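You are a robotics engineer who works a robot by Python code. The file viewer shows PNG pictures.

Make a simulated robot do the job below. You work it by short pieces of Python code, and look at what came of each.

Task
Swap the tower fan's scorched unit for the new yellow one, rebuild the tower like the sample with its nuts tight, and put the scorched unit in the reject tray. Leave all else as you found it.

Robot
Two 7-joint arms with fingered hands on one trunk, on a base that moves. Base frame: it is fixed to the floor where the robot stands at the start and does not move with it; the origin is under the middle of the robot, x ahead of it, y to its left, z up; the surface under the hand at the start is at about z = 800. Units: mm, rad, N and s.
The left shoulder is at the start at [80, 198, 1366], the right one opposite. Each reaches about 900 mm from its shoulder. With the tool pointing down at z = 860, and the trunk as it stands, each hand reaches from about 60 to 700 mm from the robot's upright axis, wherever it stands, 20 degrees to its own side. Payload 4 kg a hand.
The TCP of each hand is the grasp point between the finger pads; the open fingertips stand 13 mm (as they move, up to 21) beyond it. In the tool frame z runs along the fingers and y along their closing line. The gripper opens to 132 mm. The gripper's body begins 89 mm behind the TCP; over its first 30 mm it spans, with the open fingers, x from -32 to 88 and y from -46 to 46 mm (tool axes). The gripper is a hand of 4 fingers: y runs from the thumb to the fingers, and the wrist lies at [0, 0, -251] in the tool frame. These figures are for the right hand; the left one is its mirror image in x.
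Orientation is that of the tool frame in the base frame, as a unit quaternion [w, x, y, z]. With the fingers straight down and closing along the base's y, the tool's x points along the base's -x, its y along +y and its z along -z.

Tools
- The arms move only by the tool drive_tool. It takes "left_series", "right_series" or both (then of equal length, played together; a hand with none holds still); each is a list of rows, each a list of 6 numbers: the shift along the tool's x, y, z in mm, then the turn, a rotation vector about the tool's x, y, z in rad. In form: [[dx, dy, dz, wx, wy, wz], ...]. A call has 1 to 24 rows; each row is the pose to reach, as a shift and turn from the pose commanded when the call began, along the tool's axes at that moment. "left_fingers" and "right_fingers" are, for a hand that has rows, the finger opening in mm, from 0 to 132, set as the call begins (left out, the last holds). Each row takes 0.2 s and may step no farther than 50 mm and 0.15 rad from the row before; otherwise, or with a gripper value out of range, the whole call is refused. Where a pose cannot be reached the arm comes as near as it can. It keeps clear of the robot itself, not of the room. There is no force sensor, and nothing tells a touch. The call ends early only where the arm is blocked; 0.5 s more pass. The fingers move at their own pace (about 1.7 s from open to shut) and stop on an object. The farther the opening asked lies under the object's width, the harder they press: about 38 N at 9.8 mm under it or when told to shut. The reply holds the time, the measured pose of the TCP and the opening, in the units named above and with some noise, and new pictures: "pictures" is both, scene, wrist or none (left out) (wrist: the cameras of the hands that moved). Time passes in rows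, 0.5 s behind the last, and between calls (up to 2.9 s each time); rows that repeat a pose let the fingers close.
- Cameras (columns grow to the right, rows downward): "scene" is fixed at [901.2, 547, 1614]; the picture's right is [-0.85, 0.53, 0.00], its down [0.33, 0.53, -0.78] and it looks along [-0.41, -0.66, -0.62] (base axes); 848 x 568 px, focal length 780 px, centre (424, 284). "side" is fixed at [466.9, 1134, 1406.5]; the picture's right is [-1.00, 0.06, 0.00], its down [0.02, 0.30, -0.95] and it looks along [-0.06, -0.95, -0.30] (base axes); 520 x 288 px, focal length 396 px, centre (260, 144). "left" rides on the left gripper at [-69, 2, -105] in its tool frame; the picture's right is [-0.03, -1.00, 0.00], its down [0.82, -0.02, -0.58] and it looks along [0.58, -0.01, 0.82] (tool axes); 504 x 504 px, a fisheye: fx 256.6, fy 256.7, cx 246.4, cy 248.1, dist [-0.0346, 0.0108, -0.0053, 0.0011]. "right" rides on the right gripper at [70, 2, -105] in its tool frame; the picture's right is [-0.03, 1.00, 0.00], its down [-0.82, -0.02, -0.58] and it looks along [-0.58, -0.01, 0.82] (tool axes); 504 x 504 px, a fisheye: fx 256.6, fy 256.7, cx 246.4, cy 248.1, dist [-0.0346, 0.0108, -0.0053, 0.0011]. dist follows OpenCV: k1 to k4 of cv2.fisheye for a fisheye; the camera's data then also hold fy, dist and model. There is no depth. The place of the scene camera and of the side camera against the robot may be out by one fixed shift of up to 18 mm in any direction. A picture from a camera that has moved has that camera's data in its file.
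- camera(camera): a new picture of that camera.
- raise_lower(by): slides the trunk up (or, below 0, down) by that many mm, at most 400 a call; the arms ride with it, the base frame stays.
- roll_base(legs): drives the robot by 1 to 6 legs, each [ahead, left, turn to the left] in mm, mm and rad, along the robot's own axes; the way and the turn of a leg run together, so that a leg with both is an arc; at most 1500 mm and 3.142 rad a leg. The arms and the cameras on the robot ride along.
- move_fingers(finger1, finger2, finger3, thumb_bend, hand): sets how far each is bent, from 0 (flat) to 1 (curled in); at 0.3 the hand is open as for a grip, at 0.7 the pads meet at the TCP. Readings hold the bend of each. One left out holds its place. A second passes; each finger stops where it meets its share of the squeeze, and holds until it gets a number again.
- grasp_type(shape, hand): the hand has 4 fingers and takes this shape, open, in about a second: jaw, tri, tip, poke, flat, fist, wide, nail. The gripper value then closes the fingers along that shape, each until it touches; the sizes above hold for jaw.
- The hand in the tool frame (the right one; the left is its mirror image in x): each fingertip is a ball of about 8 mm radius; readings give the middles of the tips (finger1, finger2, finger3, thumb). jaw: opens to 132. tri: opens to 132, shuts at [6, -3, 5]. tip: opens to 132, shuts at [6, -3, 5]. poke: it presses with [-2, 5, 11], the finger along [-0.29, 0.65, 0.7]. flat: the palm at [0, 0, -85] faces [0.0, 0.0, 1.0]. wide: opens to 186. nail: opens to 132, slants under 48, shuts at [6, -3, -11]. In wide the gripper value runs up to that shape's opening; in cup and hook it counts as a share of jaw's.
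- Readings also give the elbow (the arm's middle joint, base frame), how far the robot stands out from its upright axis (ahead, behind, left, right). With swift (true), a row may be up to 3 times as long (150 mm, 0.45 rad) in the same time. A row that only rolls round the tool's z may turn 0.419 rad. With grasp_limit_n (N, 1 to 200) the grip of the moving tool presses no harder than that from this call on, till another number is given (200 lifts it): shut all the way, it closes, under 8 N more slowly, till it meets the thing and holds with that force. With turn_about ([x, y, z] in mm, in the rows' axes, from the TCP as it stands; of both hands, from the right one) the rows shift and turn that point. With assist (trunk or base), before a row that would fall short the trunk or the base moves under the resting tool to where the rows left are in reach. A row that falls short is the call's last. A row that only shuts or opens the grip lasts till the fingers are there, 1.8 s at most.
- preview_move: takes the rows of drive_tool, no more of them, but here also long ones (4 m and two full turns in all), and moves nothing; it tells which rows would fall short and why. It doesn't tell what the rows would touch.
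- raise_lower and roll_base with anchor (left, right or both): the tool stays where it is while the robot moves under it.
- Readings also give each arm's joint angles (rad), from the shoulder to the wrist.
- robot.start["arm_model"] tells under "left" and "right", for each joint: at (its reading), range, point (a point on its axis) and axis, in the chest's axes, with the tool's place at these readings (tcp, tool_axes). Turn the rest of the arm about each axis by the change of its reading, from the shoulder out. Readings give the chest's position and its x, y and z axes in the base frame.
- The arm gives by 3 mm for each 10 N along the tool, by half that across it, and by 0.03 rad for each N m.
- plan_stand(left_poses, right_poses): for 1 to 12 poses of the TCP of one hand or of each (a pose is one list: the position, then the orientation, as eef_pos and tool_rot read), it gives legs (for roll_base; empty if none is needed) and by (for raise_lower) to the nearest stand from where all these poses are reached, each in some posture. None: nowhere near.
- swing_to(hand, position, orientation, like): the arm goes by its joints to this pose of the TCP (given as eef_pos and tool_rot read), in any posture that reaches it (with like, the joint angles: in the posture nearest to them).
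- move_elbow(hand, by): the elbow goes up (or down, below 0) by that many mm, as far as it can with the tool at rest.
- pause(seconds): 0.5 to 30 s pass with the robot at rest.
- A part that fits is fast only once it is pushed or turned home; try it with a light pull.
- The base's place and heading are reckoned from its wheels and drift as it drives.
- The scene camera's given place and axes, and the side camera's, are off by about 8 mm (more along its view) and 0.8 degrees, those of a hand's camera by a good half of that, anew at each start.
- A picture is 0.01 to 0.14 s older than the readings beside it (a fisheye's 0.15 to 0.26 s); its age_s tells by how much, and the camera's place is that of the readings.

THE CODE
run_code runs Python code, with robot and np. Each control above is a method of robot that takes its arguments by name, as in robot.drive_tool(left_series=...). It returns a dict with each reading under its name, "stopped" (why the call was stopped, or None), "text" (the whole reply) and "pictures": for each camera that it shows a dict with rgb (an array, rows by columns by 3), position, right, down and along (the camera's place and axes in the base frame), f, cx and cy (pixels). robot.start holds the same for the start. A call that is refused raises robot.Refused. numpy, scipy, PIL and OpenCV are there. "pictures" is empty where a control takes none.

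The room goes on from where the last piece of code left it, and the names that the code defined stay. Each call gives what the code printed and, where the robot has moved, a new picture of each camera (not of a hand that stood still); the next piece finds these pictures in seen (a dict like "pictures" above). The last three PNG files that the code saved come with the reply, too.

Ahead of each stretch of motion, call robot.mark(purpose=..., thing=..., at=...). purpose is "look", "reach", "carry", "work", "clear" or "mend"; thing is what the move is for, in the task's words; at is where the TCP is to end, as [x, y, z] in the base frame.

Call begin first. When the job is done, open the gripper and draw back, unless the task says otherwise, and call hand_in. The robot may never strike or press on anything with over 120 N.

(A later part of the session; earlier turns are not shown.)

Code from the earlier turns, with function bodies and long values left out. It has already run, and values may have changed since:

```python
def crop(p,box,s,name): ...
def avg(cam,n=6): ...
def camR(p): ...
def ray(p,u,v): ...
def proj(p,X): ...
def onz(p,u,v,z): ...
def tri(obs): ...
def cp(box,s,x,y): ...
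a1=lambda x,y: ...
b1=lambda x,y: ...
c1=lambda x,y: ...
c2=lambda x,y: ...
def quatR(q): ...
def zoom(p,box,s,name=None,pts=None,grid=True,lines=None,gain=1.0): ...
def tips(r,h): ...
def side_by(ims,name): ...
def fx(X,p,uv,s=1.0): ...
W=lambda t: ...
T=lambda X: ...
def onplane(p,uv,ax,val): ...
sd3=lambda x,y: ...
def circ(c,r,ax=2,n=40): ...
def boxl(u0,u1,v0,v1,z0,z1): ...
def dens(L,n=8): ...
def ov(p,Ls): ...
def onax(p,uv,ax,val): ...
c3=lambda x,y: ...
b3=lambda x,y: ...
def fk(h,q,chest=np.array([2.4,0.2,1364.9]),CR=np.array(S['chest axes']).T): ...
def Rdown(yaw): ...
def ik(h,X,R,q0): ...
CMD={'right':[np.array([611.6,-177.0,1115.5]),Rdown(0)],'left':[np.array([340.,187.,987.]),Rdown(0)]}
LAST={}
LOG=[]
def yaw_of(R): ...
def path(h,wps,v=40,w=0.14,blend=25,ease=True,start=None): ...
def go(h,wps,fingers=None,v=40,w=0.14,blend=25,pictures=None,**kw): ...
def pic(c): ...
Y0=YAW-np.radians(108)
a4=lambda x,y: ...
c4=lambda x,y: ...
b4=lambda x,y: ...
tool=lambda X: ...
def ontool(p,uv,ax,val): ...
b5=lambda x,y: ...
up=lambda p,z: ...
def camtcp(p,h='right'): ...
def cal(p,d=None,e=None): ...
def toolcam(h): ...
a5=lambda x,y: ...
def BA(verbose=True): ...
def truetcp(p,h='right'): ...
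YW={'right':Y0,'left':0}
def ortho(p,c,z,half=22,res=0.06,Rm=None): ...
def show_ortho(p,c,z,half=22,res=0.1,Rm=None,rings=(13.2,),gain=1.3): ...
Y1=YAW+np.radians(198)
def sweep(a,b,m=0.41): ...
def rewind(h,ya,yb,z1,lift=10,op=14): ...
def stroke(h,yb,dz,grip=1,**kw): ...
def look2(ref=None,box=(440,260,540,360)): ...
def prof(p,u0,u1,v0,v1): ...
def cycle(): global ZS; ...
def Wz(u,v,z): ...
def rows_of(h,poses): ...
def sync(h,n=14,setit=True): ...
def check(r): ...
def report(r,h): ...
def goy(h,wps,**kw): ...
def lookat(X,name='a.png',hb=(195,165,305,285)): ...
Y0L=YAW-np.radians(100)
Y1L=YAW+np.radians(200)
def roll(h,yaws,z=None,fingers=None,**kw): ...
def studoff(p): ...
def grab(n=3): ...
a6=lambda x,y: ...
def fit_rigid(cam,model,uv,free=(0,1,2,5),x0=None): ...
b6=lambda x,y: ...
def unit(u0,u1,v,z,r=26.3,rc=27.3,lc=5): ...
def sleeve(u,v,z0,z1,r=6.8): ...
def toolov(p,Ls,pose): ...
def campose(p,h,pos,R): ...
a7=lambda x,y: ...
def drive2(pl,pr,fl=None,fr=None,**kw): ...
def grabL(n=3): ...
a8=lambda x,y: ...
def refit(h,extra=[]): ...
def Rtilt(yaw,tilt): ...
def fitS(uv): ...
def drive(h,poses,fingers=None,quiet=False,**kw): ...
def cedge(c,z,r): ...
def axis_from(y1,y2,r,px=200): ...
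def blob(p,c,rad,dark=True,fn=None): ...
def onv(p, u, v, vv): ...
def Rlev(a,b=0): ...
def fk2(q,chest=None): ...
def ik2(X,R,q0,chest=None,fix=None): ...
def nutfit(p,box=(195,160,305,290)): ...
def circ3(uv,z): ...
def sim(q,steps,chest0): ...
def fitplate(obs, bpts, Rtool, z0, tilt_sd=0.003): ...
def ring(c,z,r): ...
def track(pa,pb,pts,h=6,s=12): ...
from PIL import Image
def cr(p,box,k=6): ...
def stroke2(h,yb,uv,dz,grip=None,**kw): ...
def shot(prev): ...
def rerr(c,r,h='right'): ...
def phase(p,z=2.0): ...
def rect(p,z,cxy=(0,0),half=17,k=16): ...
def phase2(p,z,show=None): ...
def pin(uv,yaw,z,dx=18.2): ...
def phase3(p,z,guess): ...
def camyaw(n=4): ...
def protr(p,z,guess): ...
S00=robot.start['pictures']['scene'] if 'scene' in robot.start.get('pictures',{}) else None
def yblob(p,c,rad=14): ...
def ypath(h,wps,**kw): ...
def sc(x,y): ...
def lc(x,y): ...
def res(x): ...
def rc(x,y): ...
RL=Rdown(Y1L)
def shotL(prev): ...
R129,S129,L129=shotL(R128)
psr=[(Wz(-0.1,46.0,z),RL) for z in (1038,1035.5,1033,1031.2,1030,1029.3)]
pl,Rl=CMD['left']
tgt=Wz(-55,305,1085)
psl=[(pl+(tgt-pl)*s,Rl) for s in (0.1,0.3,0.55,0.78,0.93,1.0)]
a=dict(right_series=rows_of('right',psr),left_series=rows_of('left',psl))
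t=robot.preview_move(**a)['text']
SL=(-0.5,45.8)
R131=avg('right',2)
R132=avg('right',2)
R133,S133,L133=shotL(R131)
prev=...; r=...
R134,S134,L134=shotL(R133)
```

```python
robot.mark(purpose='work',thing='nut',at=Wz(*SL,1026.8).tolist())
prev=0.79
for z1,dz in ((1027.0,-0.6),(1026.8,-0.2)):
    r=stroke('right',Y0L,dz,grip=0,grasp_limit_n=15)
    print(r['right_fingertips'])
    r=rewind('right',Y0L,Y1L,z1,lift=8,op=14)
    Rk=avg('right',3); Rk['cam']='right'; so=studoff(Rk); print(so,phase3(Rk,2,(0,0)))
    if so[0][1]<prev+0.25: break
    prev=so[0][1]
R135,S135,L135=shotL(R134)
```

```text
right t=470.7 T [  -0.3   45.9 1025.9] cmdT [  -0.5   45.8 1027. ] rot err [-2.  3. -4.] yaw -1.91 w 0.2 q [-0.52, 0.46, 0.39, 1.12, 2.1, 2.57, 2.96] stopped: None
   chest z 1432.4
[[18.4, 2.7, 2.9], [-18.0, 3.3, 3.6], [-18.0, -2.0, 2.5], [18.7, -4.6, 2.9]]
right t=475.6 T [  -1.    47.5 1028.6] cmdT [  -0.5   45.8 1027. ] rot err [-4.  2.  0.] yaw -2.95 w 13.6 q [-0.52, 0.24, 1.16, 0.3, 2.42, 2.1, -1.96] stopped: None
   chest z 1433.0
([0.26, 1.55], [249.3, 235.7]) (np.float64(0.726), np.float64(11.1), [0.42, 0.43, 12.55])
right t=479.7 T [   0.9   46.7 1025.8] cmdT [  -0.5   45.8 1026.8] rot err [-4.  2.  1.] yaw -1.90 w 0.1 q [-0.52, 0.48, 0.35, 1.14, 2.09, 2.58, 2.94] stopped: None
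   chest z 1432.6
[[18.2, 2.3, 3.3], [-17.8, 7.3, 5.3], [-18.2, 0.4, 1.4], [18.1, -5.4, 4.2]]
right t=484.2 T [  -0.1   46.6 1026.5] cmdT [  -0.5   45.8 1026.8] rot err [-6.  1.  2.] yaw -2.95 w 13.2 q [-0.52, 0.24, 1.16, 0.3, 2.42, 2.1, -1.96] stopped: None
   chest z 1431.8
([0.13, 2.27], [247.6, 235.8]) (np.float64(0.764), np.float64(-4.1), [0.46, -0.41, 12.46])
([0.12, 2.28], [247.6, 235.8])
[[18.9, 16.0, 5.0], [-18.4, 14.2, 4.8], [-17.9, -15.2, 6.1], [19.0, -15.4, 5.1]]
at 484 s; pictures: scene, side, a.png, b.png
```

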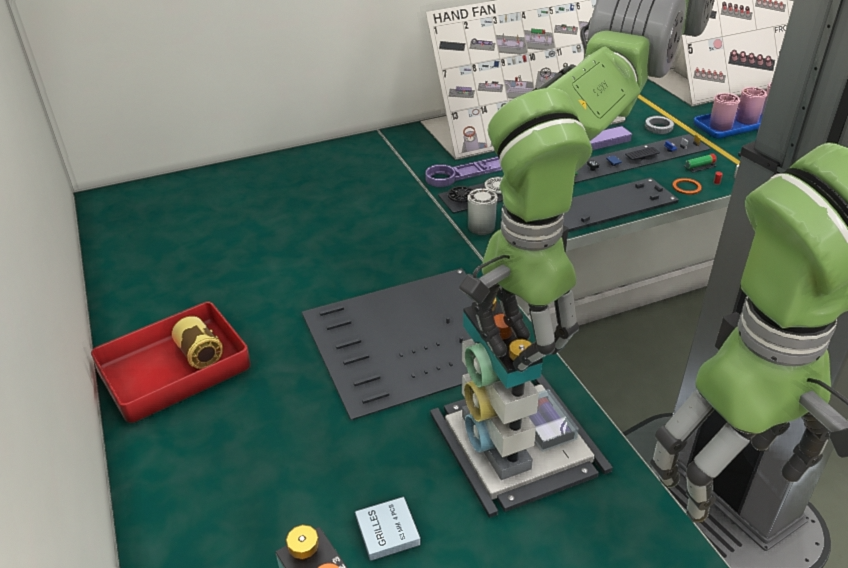

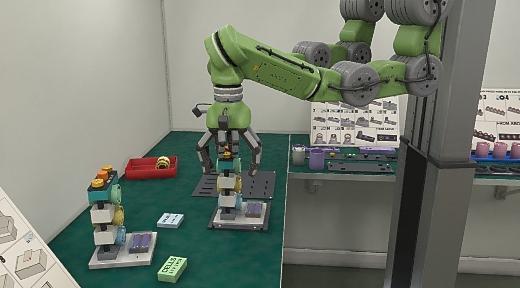

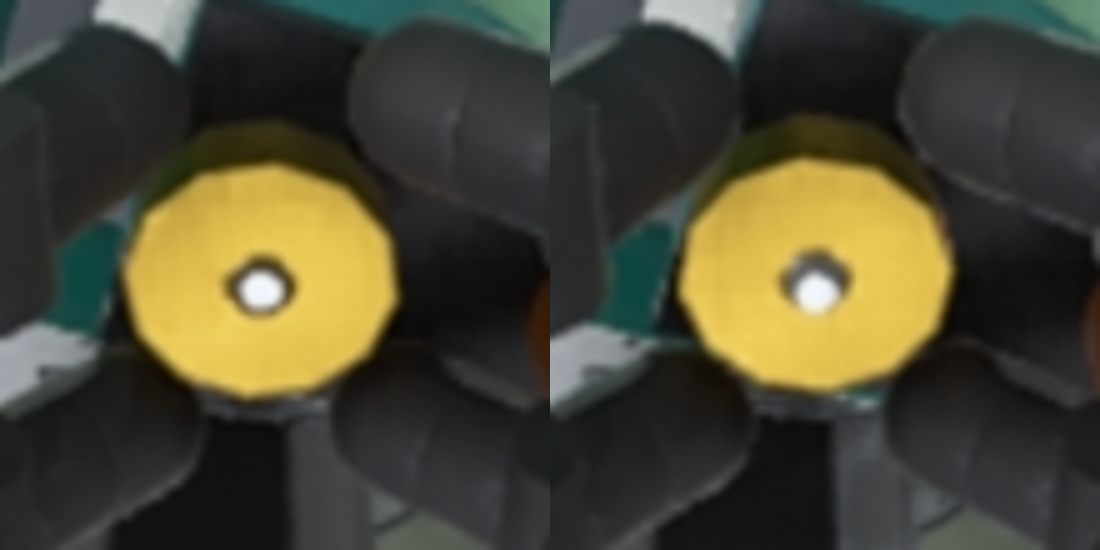

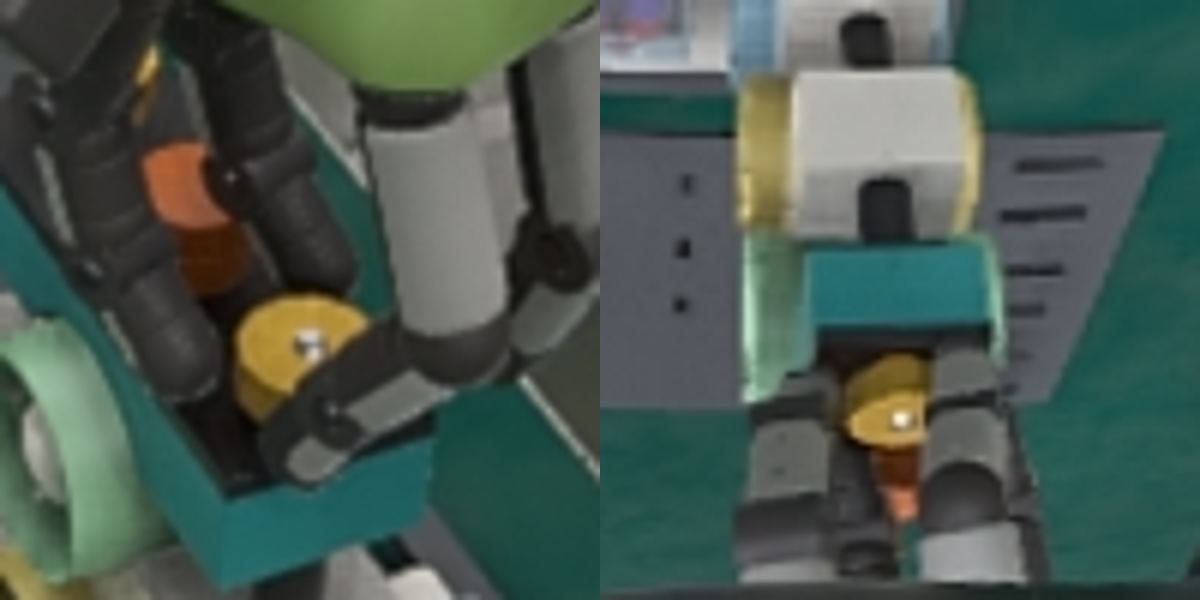

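```python
for i in range(1,30):
    p=globals().get('R%d'%i)
    if isinstance(p,dict) and 'position' in p:
        pos=T(np.array(p['position'])); rr=np.array(p['right']); yaw=np.degrees(np.arctan2(rr[1],rr[0]))
        try: so=studoff(p)
        except Exception as e: so=None
        print(i,pos.round(0),round(yaw,1),so)
```

```text
1 [  22.   19. 1180.] -28.3 ([-0.03, 0.01], [248.9, 236.4])
2 [  22.   19. 1132.] -28.4 ([0.28, 2.12], [250.6, 231.6])
3 [  23.   21. 1131.] -28.5 ([-1.13, -3.89], [249.7, 236.6])
4 [ -28.   18. 1133.] 16.5 ([0.14, 2.53], [248.9, 236.0])
5 [ -53.  -91. 1134.] 121.6 ([0.0, 1.96], [249.4, 235.8])
6 [  67.  -23. 1132.] -82.5 ([0.33, 1.58], [249.4, 235.1])
7 [  24.   21. 1132.] -28.6 ([0.23, 1.61], [249.1, 234.7])
8 [  66.  -25. 1134.] -82.4 ([0.34, 0.86], [249.3, 235.3])
9 [  24.   21. 1132.] -28.6 ([0.27, 1.04], [249.3, 234.8])
10 [  67.  -24. 1134.] -82.4 ([0.13, 0.09], [249.1, 237.0])
11 [  67.  -25. 1135.] -82.5 ([1.06, -3.03], [248.8, 237.6])
12 [-135. -267.  927.] 62.6 ([-0.33, -4.88], [242.9, 236.2])
13 [-135. -267.  965.] 62.6 ([0.0, 0.0], [249.2, 237.2])
14 [  20.  114. 1148.] -24.5 ([-13.09, 3.98], [249.0, 245.3])
15 [  16.  114. 1132.] -20.7 ([-0.87, -4.02], [245.8, 236.7])
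16 [  49. -374.  954.] -122.4 ([-0.06, 0.77], [249.1, 242.7])
17 [   0.  -69. 1138.] 169.4 ([-0.04, 0.01], [248.7, 247.6])
18 [  -2.  -71. 1109.] 169.5 ([10.23, -1.57], [249.2, 225.6])
19 [   0.  -71. 1150.] 169.3 ([2.04, -1.7], [248.9, 225.6])
20 [  40. -365.  932.] 169.4 ([8.46, -2.64], [248.3, 225.8])
21 [  -2.  -73. 1115.] 169.4 ([2.02, -0.58], [249.2, 246.3])
22 [  -1.  -72. 1087.] 169.3 None
23 [  -0.  -71. 1111.] 169.5 ([0.0, 0.0], [255.0, 228.5])
24 [ 114. -321.  960.] 169.4 None
25 [ 114. -320.  999.] 169.5 ([-0.35, -5.92], [248.9, 238.3])
26 [  -1.  -99. 1110.] 169.4 ([-0.3, 1.03], [249.5, 232.2])
27 [  -2.  -99. 1080.] 169.5 ([8.75, 1.21], [251.4, 237.2])
28 [  -1. -100. 1079.] 169.5 ([3.53, 2.3], [257.2, 236.8])
29 [  -2. -100. 1095.] 169.5 ([10.99, -0.64], [249.8, 237.9])
at 484 s; pictures: none, as the robot has not moved
```

```python
ims=[]
for k,z,g,yaw in (('R15',1,(0,-1),np.degrees(Y0L)),('R135',2,(0,0),np.degrees(Y1L)),('R114',2,(0,-1),np.degrees(Y1)),('R117',-2,(1,0),-73.9),('R2',3,(0,0),np.degrees(Y0))):
    info,a=protr(globals()[k],z,g); print(k,info,'inv',round((info[4]-yaw)%30,1))
    a=np.clip(a,0,255).astype(np.uint8).copy(); a[180,:]=(255,0,0); a[:,180]=(255,0,0)
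    for j in range(-5,6): a[180+30*j,:12]=(255,0,0)
    ims.append(a)
Image.fromarray(np.hstack(ims)).save('a.png')
```

```text
R15 (0.55, -1.17, 12.71, -1.1, np.float64(-10.0)) inv 9.0
R135 (0.46, -0.41, 12.46, 1.9, np.float64(-4.1)) inv 14.9
R114 (0.28, -1.09, 12.49, 1.7, np.float64(3.0)) inv 24.0
R117 (1.31, 0.51, 12.43, -1.8, np.float64(-2.6)) inv 11.3
R2 (2.16, 1.16, 12.52, 2.4, np.float64(12.0)) inv 9.0
at 484 s; pictures: a.png
```

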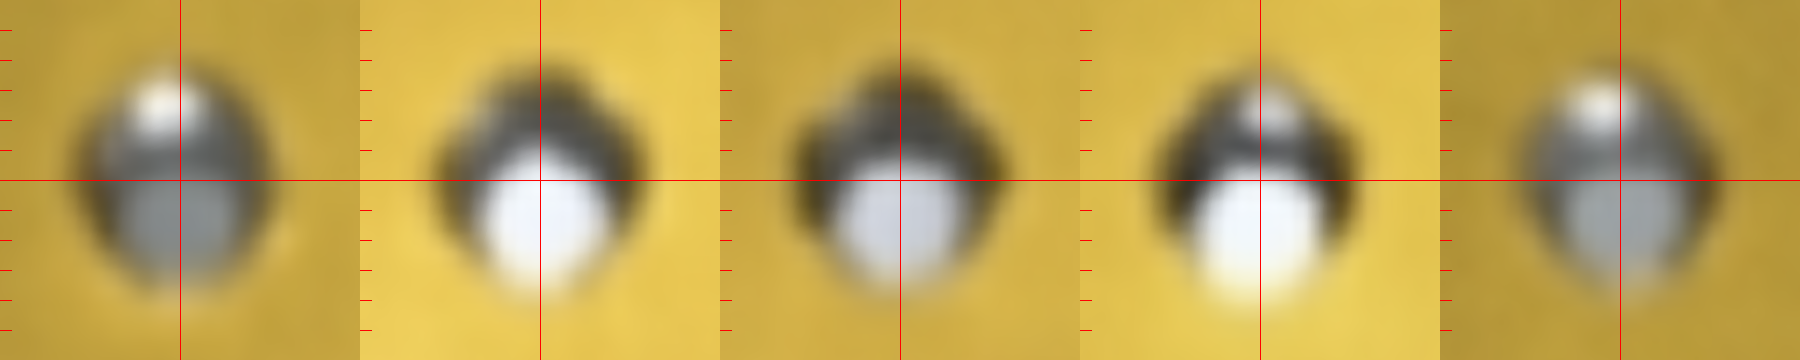

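```python
robot.mark(purpose='work',thing='nut',at=Wz(*SL,1023.2).tolist())
ya=YW['right']
ys=[ya,ya-0.2,ya-0.6,ya-1.0,1.98,1.84,1.70,1.56,1.35,1.15,1.05]
zs=[1026.8,1026.7,1026.6,1026.5,1026.4,1025.2,1024,1023.2,1023.2,1023.2,1023.2]
r=roll('right',ys,zs,fingers=0,grasp_limit_n=18)
R136,S136,L136=shotL(R135)
print(phase3(R136,-2,(0,0)))
```

```text
right t=487.2 T [   0.2   46.6 1024.4] cmdT [  -0.5   45.8 1023.2] rot err [ 1. -6.  4.] yaw 1.05 w 0.2 q [-0.52, 0.29, 0.83, 0.71, 2.29, 2.31, 0.19] stopped: None
   chest z 1433.3
([-0.15, 2.53], [248.7, 239.7])
[[17.6, 0.0, 2.0], [-18.4, 5.2, 4.0], [-17.9, -1.0, 3.2], [18.5, -6.5, 4.1]]
(np.float64(4.578), np.float64(-1.7), [0.84, 0.18, 11.75])
at 487 s; pictures: scene, right, side, a.png, b.png
```

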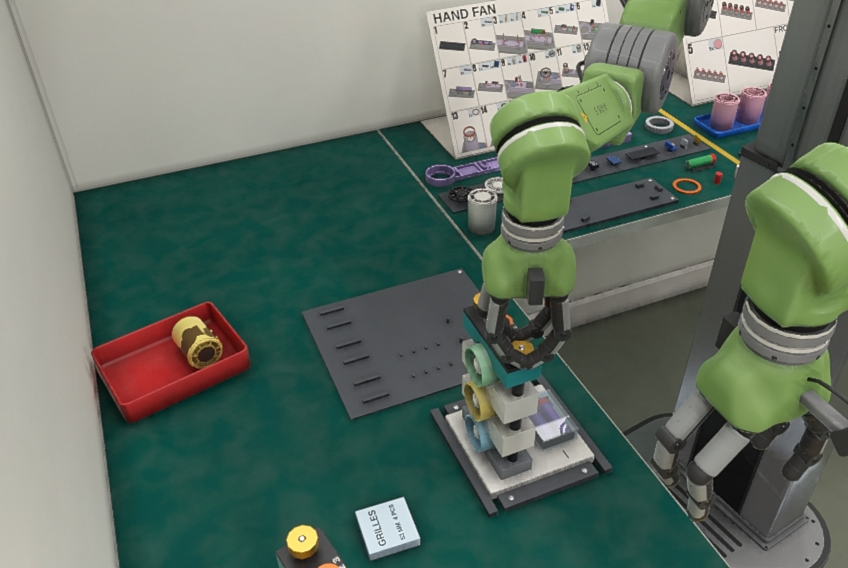

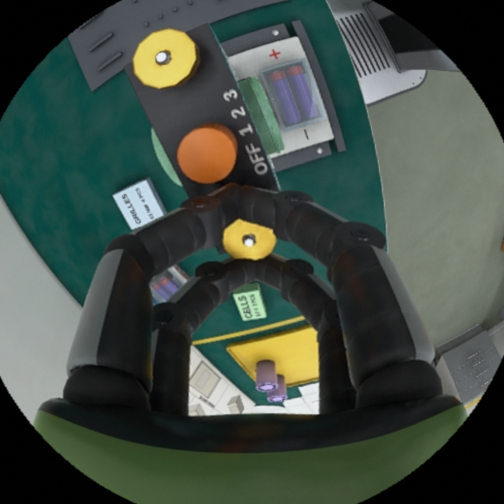

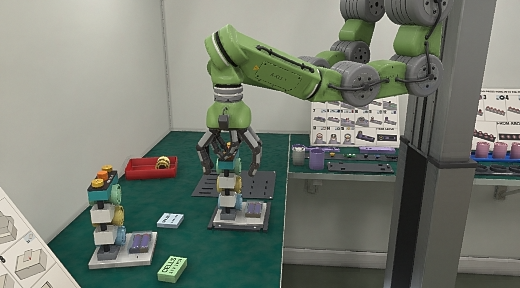

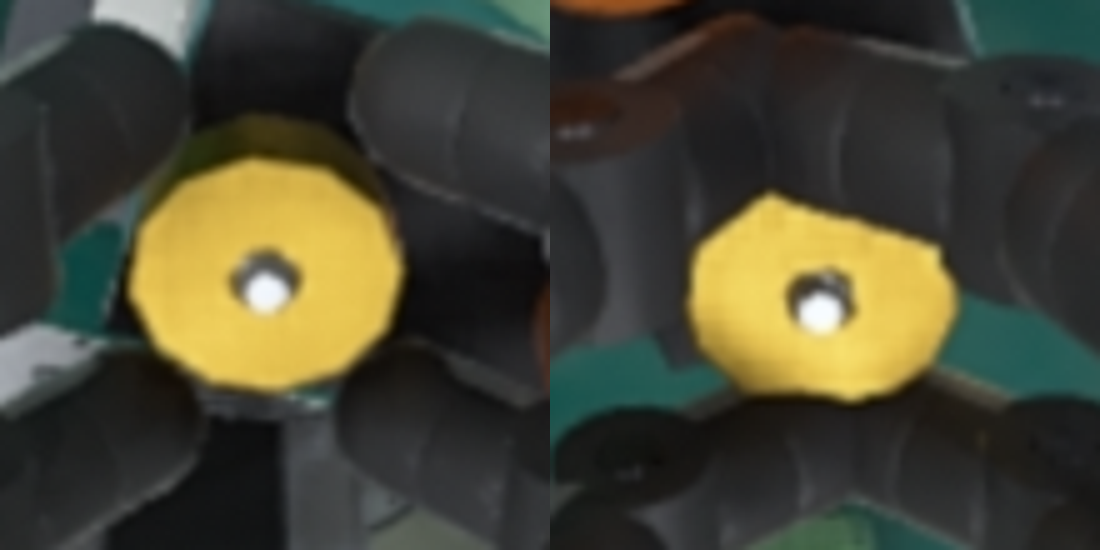

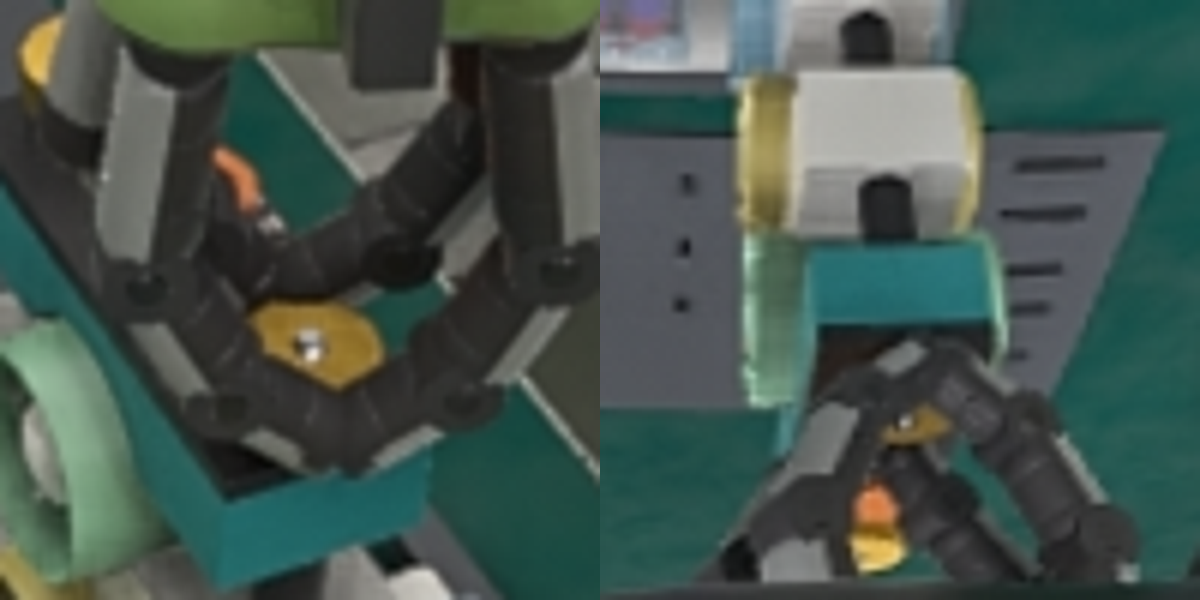

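```python
y0=YW['right']
ps=[pin(SL,y0,1023.6,0),pin(SL,y0,1024,-1.5),pin(SL,y0+0.04,1024.3,-6),pin(SL,y0+0.15,1024.3,-12),pin(SL,y0+0.28,1024,-16.3),pin(SL,y0+0.37,1023.5,-17.6)]
print([T(p[0]).round(1).tolist() for p in ps])
assert all(T(p[0])[1]>=45.7 for p in ps)
robot.mark(purpose='work',thing='nut',at=ps[-1][0].tolist())
r=drive('right',ps,fingers=36); YW['right']=y0+0.37
R137=avg('right',3); R137['cam']='right'
print(r['right_fingertips'])
def inv(p,z,g):
    c,ph,xyz=phase3(p,z,g); return round((ph-np.degrees(YW['right']))%30,1),ph,xyz,c
print(inv(R137,-1,(18,0)))
Image.fromarray(np.clip(rect(R137,-1,(18,0),half=30,k=12),0,255).astype(np.uint8)).save('a.png')
```

```text
[[-0.5, 45.8, 1023.6], [0.0, 47.2, 1024.0], [1.4, 51.5, 1024.3], [2.0, 57.5, 1024.3], [0.9, 62.0, 1024.0], [-0.6, 63.4, 1023.5]]
right t=489.6 T [  -2.    64.2 1023.6] cmdT [  -0.6   63.4 1023.5] rot err [-4.  2.  2.] yaw 1.42 w 36.8 q [-0.55, 0.33, 0.86, 0.6, 2.34, 2.24, -0.1] stopped: None
   chest z 1433.0
[[18.0, 26.6, 3.8], [-17.3, 26.1, 4.8], [-18.2, -26.0, 6.1], [17.3, -26.2, 5.9]]
(np.float64(8.5), np.float64(-0.1), [15.28, -0.88, 12.81], np.float64(1.11))
at 490 s; pictures: scene, right, side, a.png
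```

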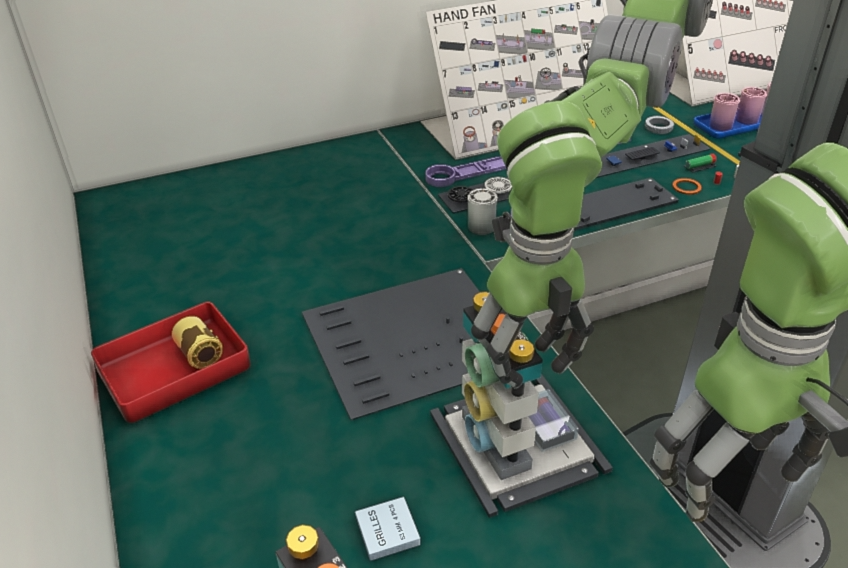

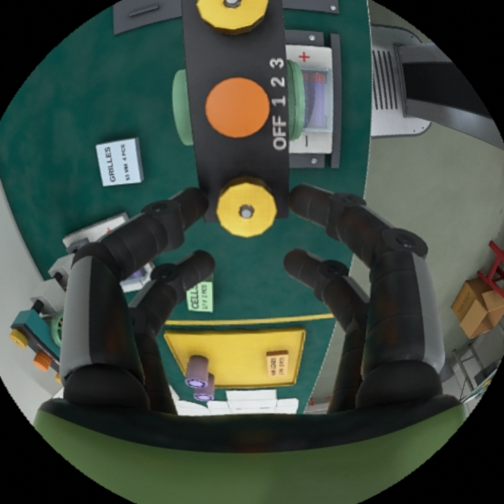

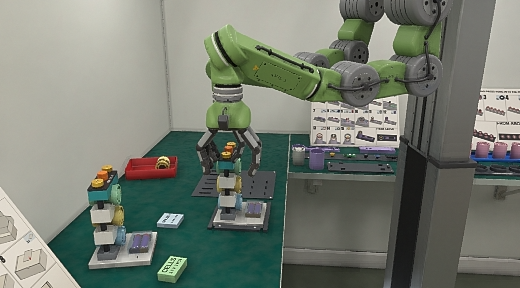

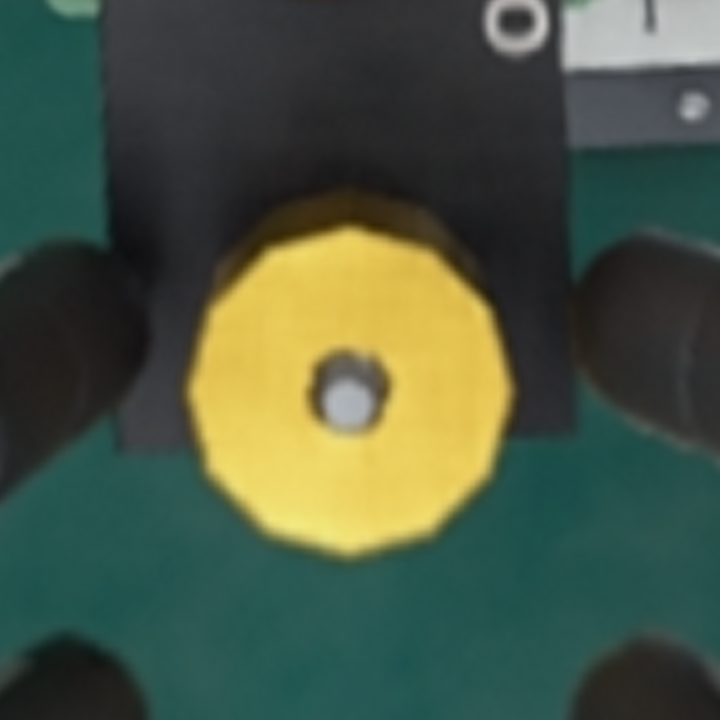

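```python
y0=YW['right']; SL2=(0.1,48.3)
ps=[pin(SL2,y0,1023.3,-17.8)]*4+[pin(SL2,y0-d,1023.3,-17.8) for d in (0.05,0.12,0.17)]
robot.mark(purpose='work',thing='nut',at=ps[-1][0].tolist())
r=drive('right',ps[:1]); 
Rk=avg('right',2); Rk['cam']='right'; q=inv(Rk,-1,(18,0)); print(q)
assert 16.8<q[2][0]<20.2
r=drive('right',ps[1:],fingers=0,grasp_limit_n=38); YW['right']=y0-0.17
R138=avg('right',3); R138['cam']='right'; S138=avg('scene',2)
print(r['right_fingertips']); print(inv(R138,-1,(18,0)))
Image.fromarray(np.clip(np.hstack([rect(Rk,-1,(18,0),half=24,k=12),rect(R138,-1,(18,0),half=24,k=12)]),0,255).astype(np.uint8)).save('a.png')
```

```text
right t=490.2 T [  -1.6   65.5 1023.6] cmdT [  -0.    66.1 1023.3] rot err [-3.  0.  1.] yaw 1.42 w 36.8 q [-0.55, 0.34, 0.85, 0.6, 2.34, 2.23, -0.09] stopped: None
   chest z 1433.0
(np.float64(11.5), np.float64(2.9), [18.37, -0.46, 12.69], np.float64(0.949))
right t=492.3 T [   4.1   67.6 1023. ] cmdT [   3.    65.9 1023.3] rot err [-6.  5. -0.] yaw 1.25 w 15.8 q [-0.55, 0.37, 0.81, 0.61, 2.34, 2.24, 0.06] stopped: None
   chest z 1433.0
[[17.6, 16.7, 2.8], [-18.9, 3.4, 3.2], [-18.2, -3.5, 4.0], [17.5, -15.6, 2.9]]
(np.float64(11.5), np.float64(-6.9), [18.73, 0.01, 12.79], np.float64(3.108))
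at 493 s; pictures: scene, right, side, a.png
```

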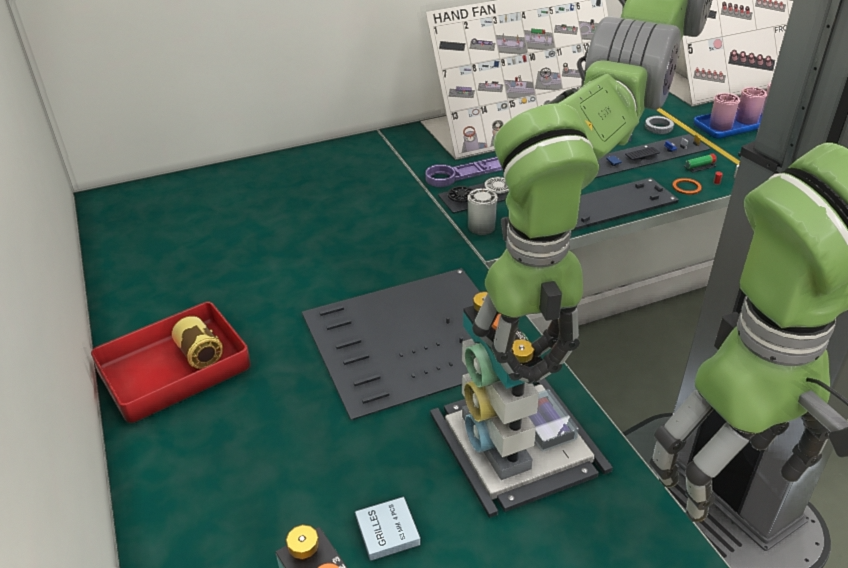

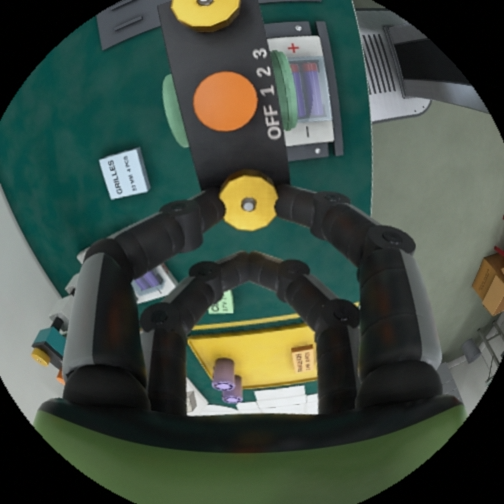

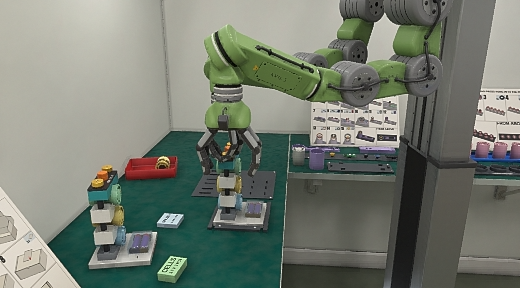

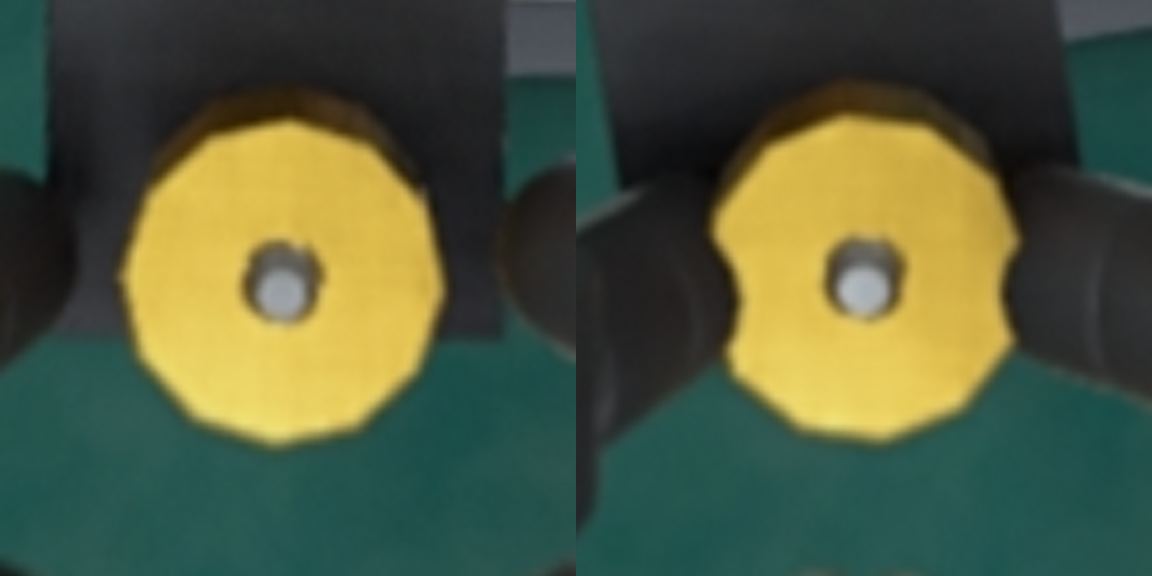

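```python
p0,R0=CMD['right']; u0,v0,_=T(p0)
ps=[(p0,R0),(up(p0,1025),R0)]+path('right',[(Wz(u0,v0,1075),R0),(Wz(-45,20,1130),R0)],v=26,blend=20,start=[up(p0,1025),R0])
robot.mark(purpose='clear',thing='nut',at=ps[-1][0].tolist())
r=drive('right',ps,fingers=60)
R139=avg('right',4); R139['cam']='right'; S139=avg('scene',5); L139=avg('left',4); D139=avg('side',5)
Image.fromarray(np.hstack([cr(S00,(420,270,620,520),4),cr(S139,(420,270,620,520),4)])).save('a.png')
Image.fromarray(R139['rgb'].astype(np.uint8)).resize((1512,1512),Image.BICUBIC).save('b.png')
D00=robot.start['pictures']['side']
Image.fromarray(np.vstack([cr(D00,(70,130,300,288),5),cr(D139,(70,130,300,288),5)])).save('c.png')
```

```text
right t=496.1 T [ -44.2   20.7 1128.9] cmdT [ -45.   20. 1130.] rot err [ 0.  0. -0.] yaw 1.25 w 61.3 q [-0.54, 0.03, 1.48, 0.48, 2.04, 2.64, -0.24] stopped: None
   chest z 1433.0
at 496 s; pictures: scene, right, side, a.png, b.png, c.png
```

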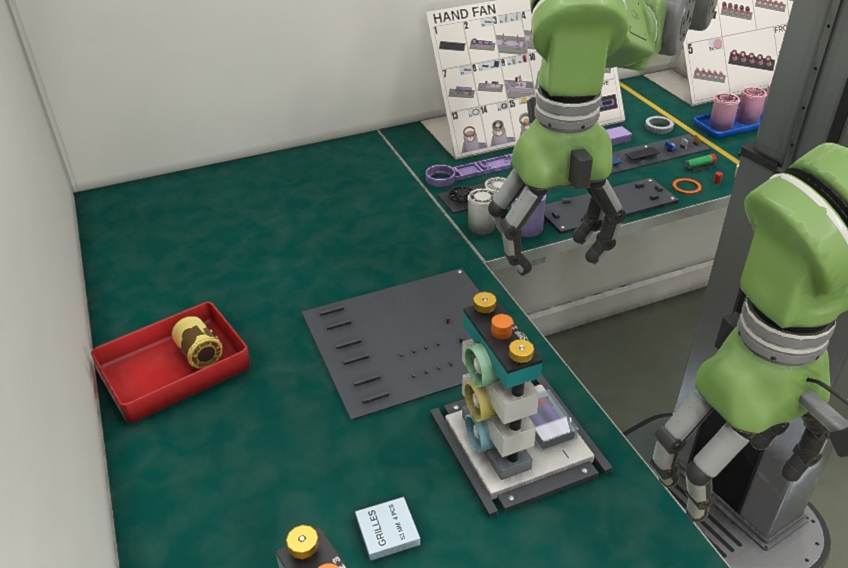

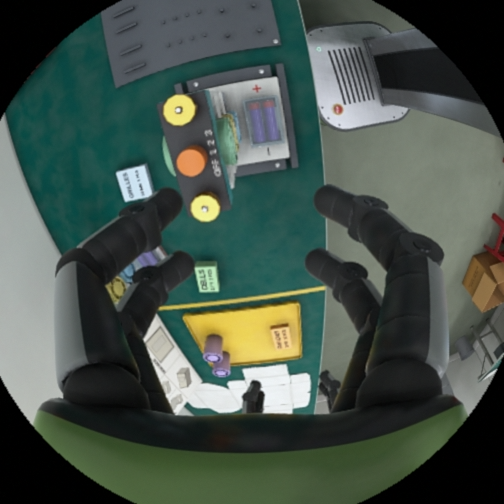

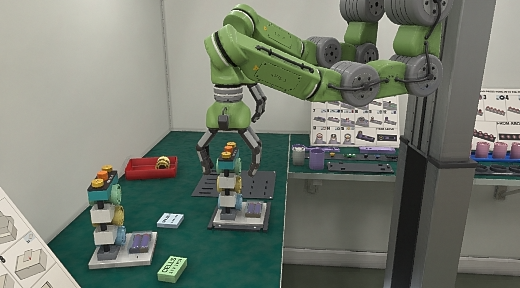

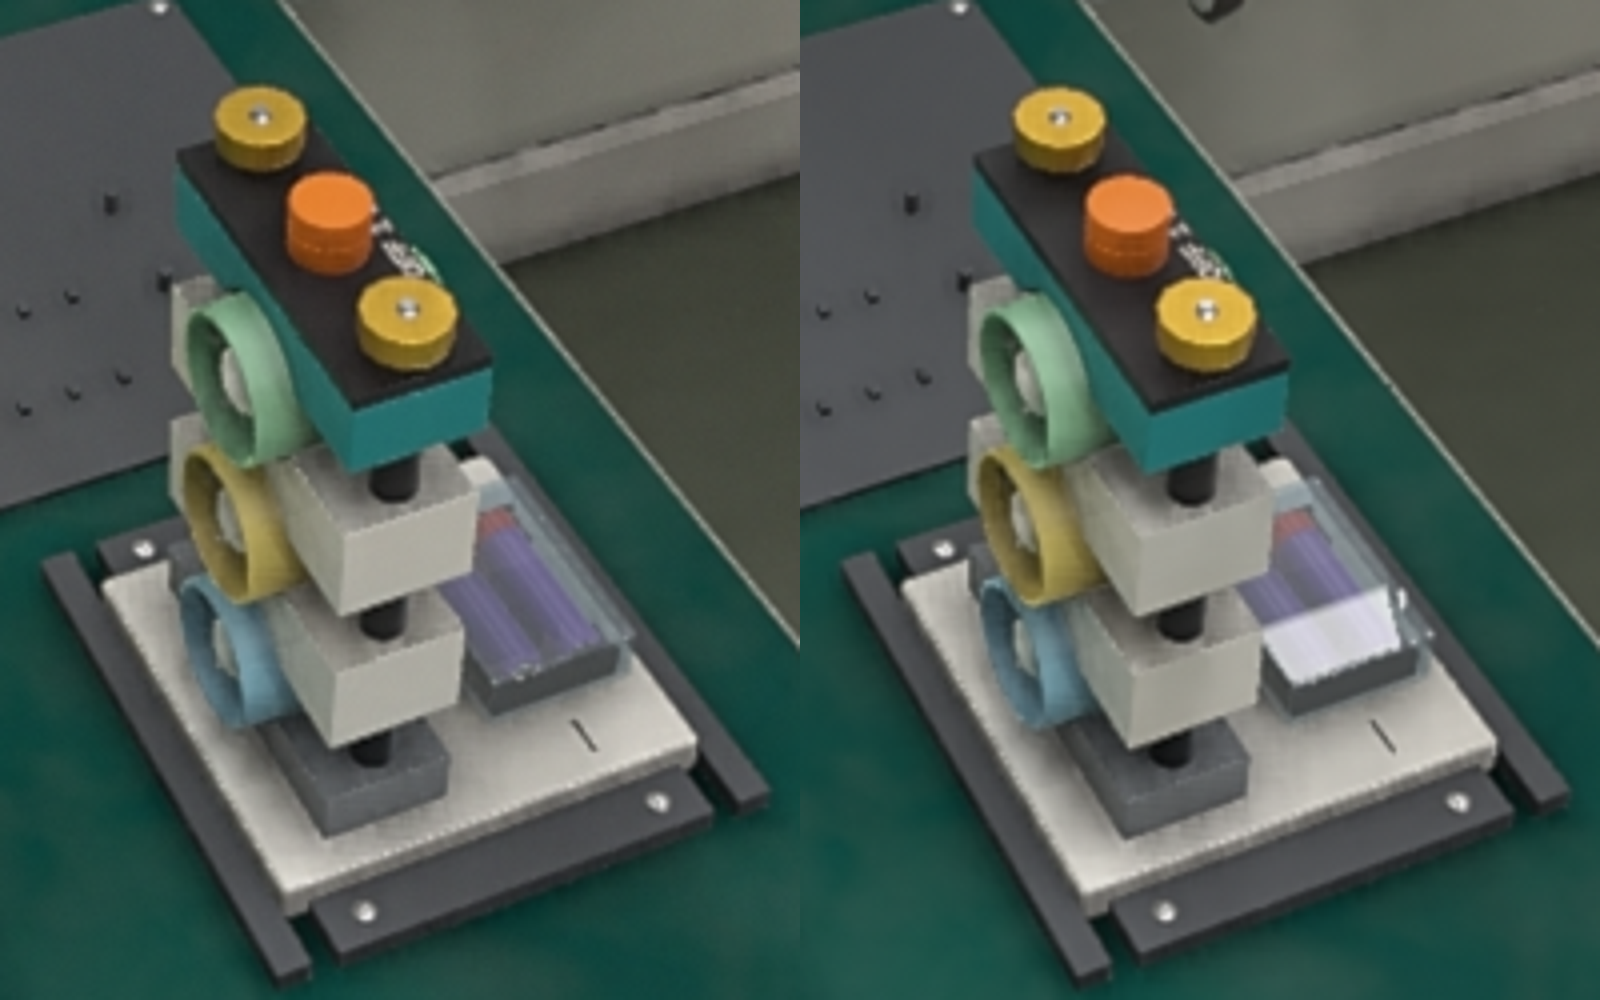

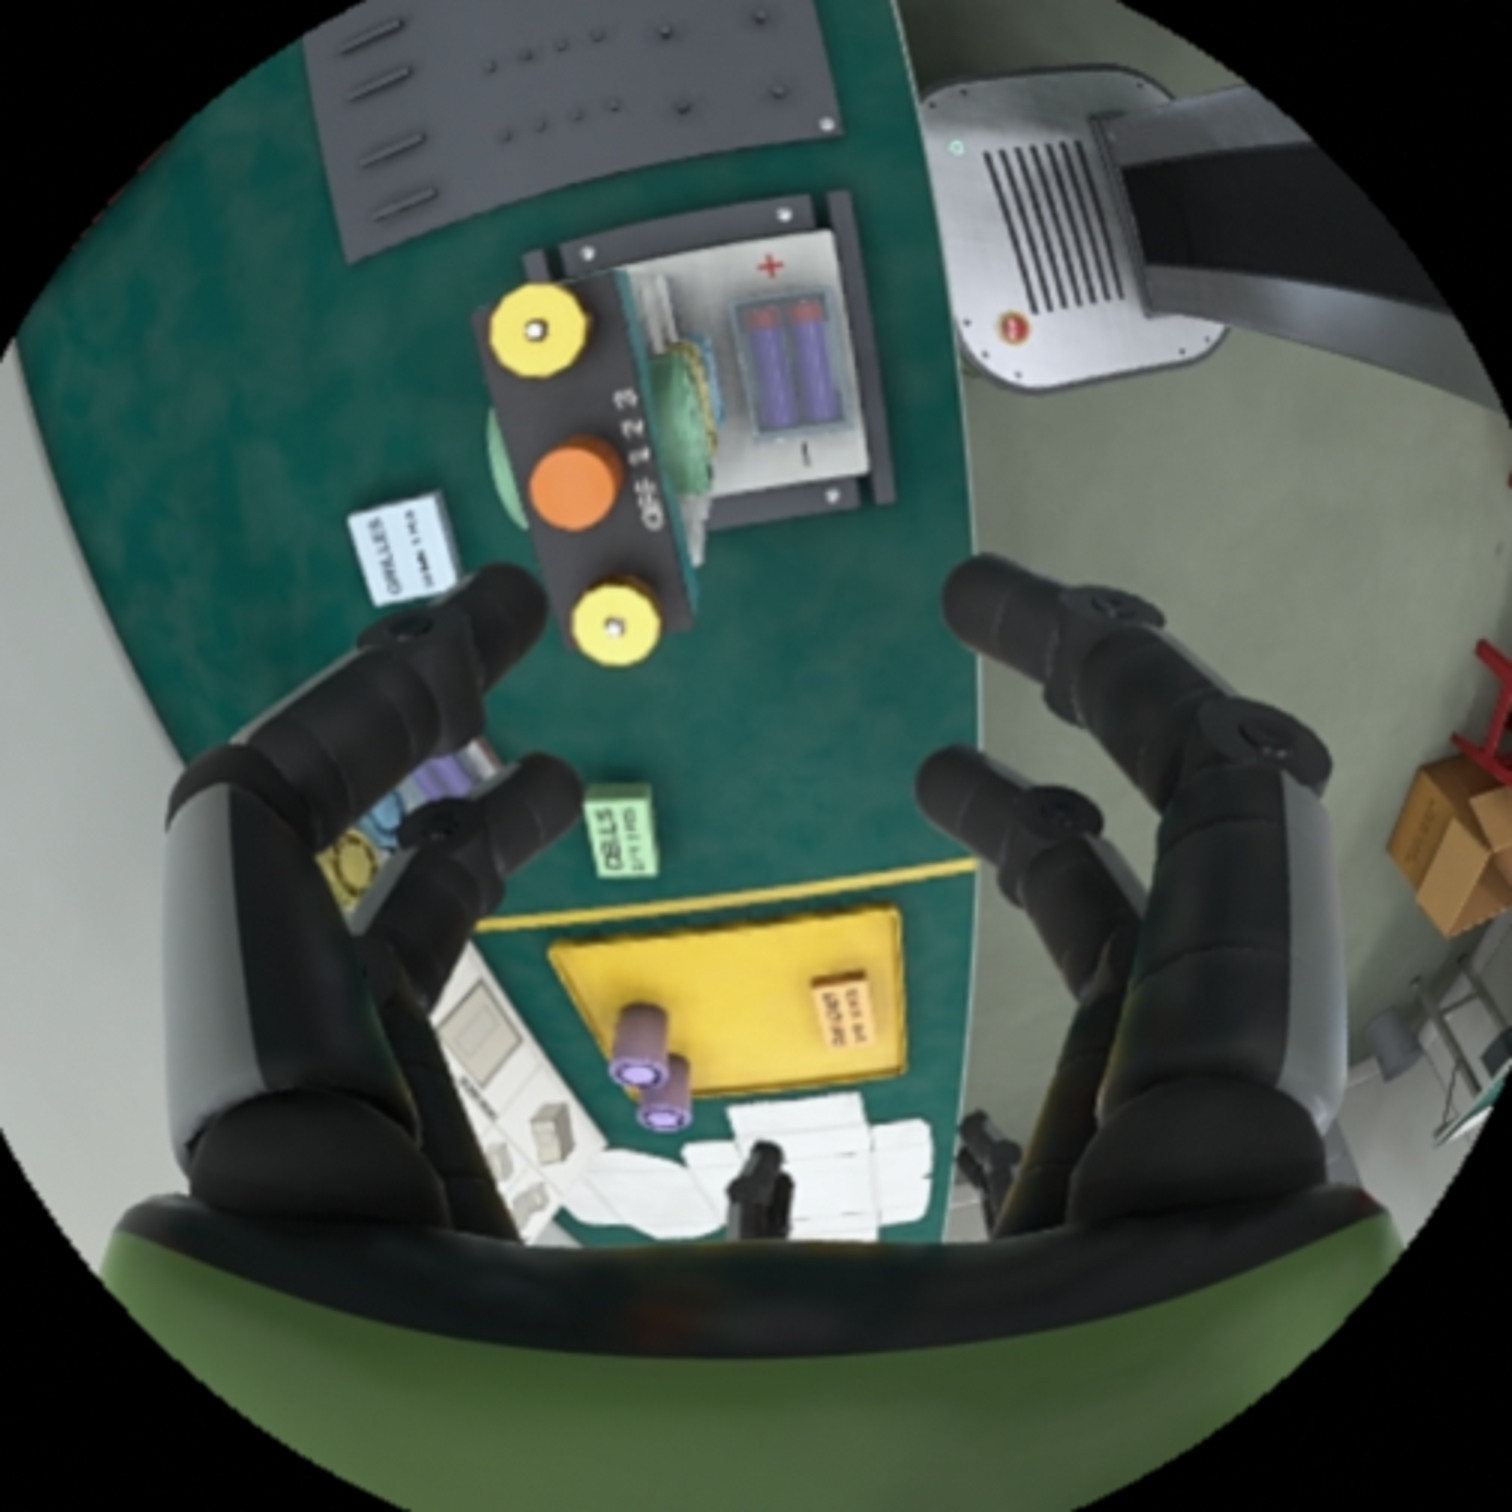

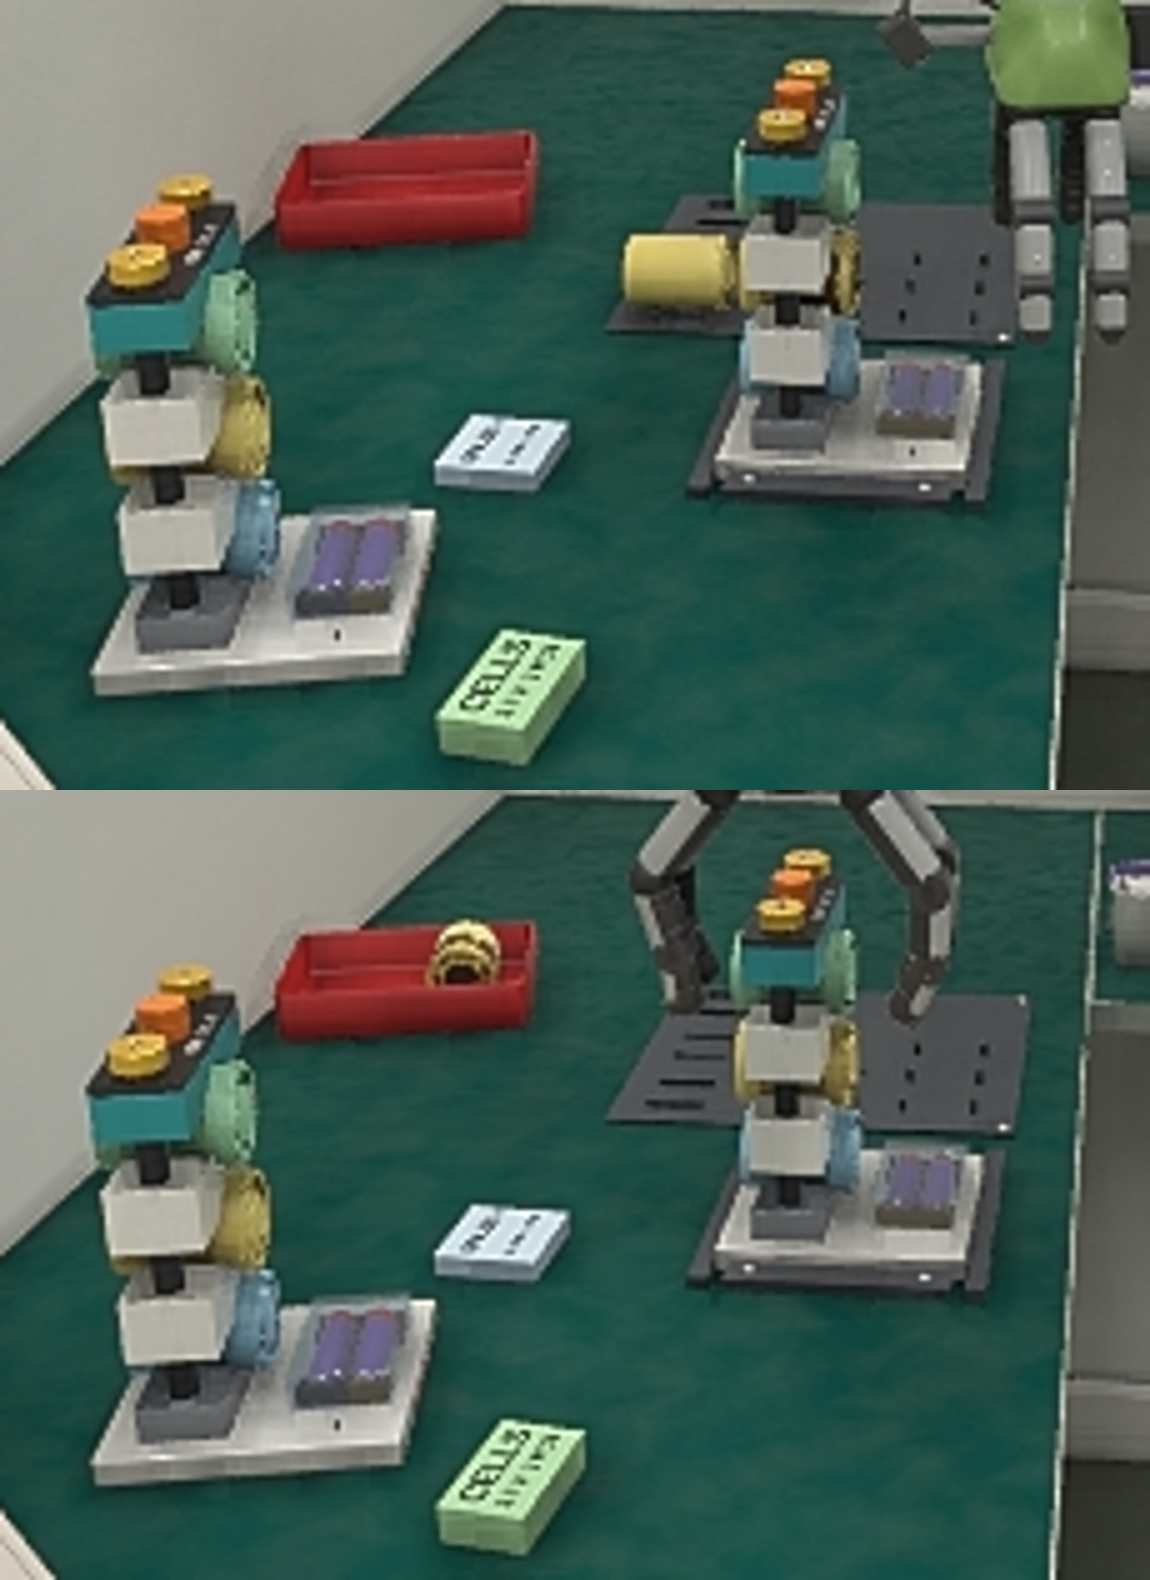

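```python
Rf=avg('right',6); Rf['cam']='right'
pt=np.array(LAST['r']['right_eef_pos']); Rt=CMD['right'][1]; ims=[]
for nm,uv in (('right nut',(-0.5,-45)),('left nut',(0,46.5))):
    g=Rt.T@(Wz(*uv,1025)-pt); print(nm,g.round(1),inv(Rf,g[2],g[:2])); ims.append(rect(Rf,g[2],g[:2],half=20,k=14))
g=Rdown(1.05).T@(Wz(-0.5,-45,1025)-Wz(0.2,46.6,1024.4)); c,ph,x=phase3(R136,g[2],g[:2]); print('right nut earlier',round((ph-np.degrees(1.05))%30,1),x)
Image.fromarray(np.clip(np.hstack(ims),0,255).astype(np.uint8)).save('a.png')
```

```text
right nut [ 57.7 -53.9 103.9] (np.float64(11.2), np.float64(-7.2), [57.85, -53.38, 12.6], np.float64(0.605))
left nut [-32.6 -39.4 103.9] (np.float64(12.2), np.float64(-6.2), [-32.61, -38.78, 12.57], np.float64(0.882))
right nut earlier 11.3 [86.1, -30.95, 12.16]
at 496 s; pictures: a.png
```

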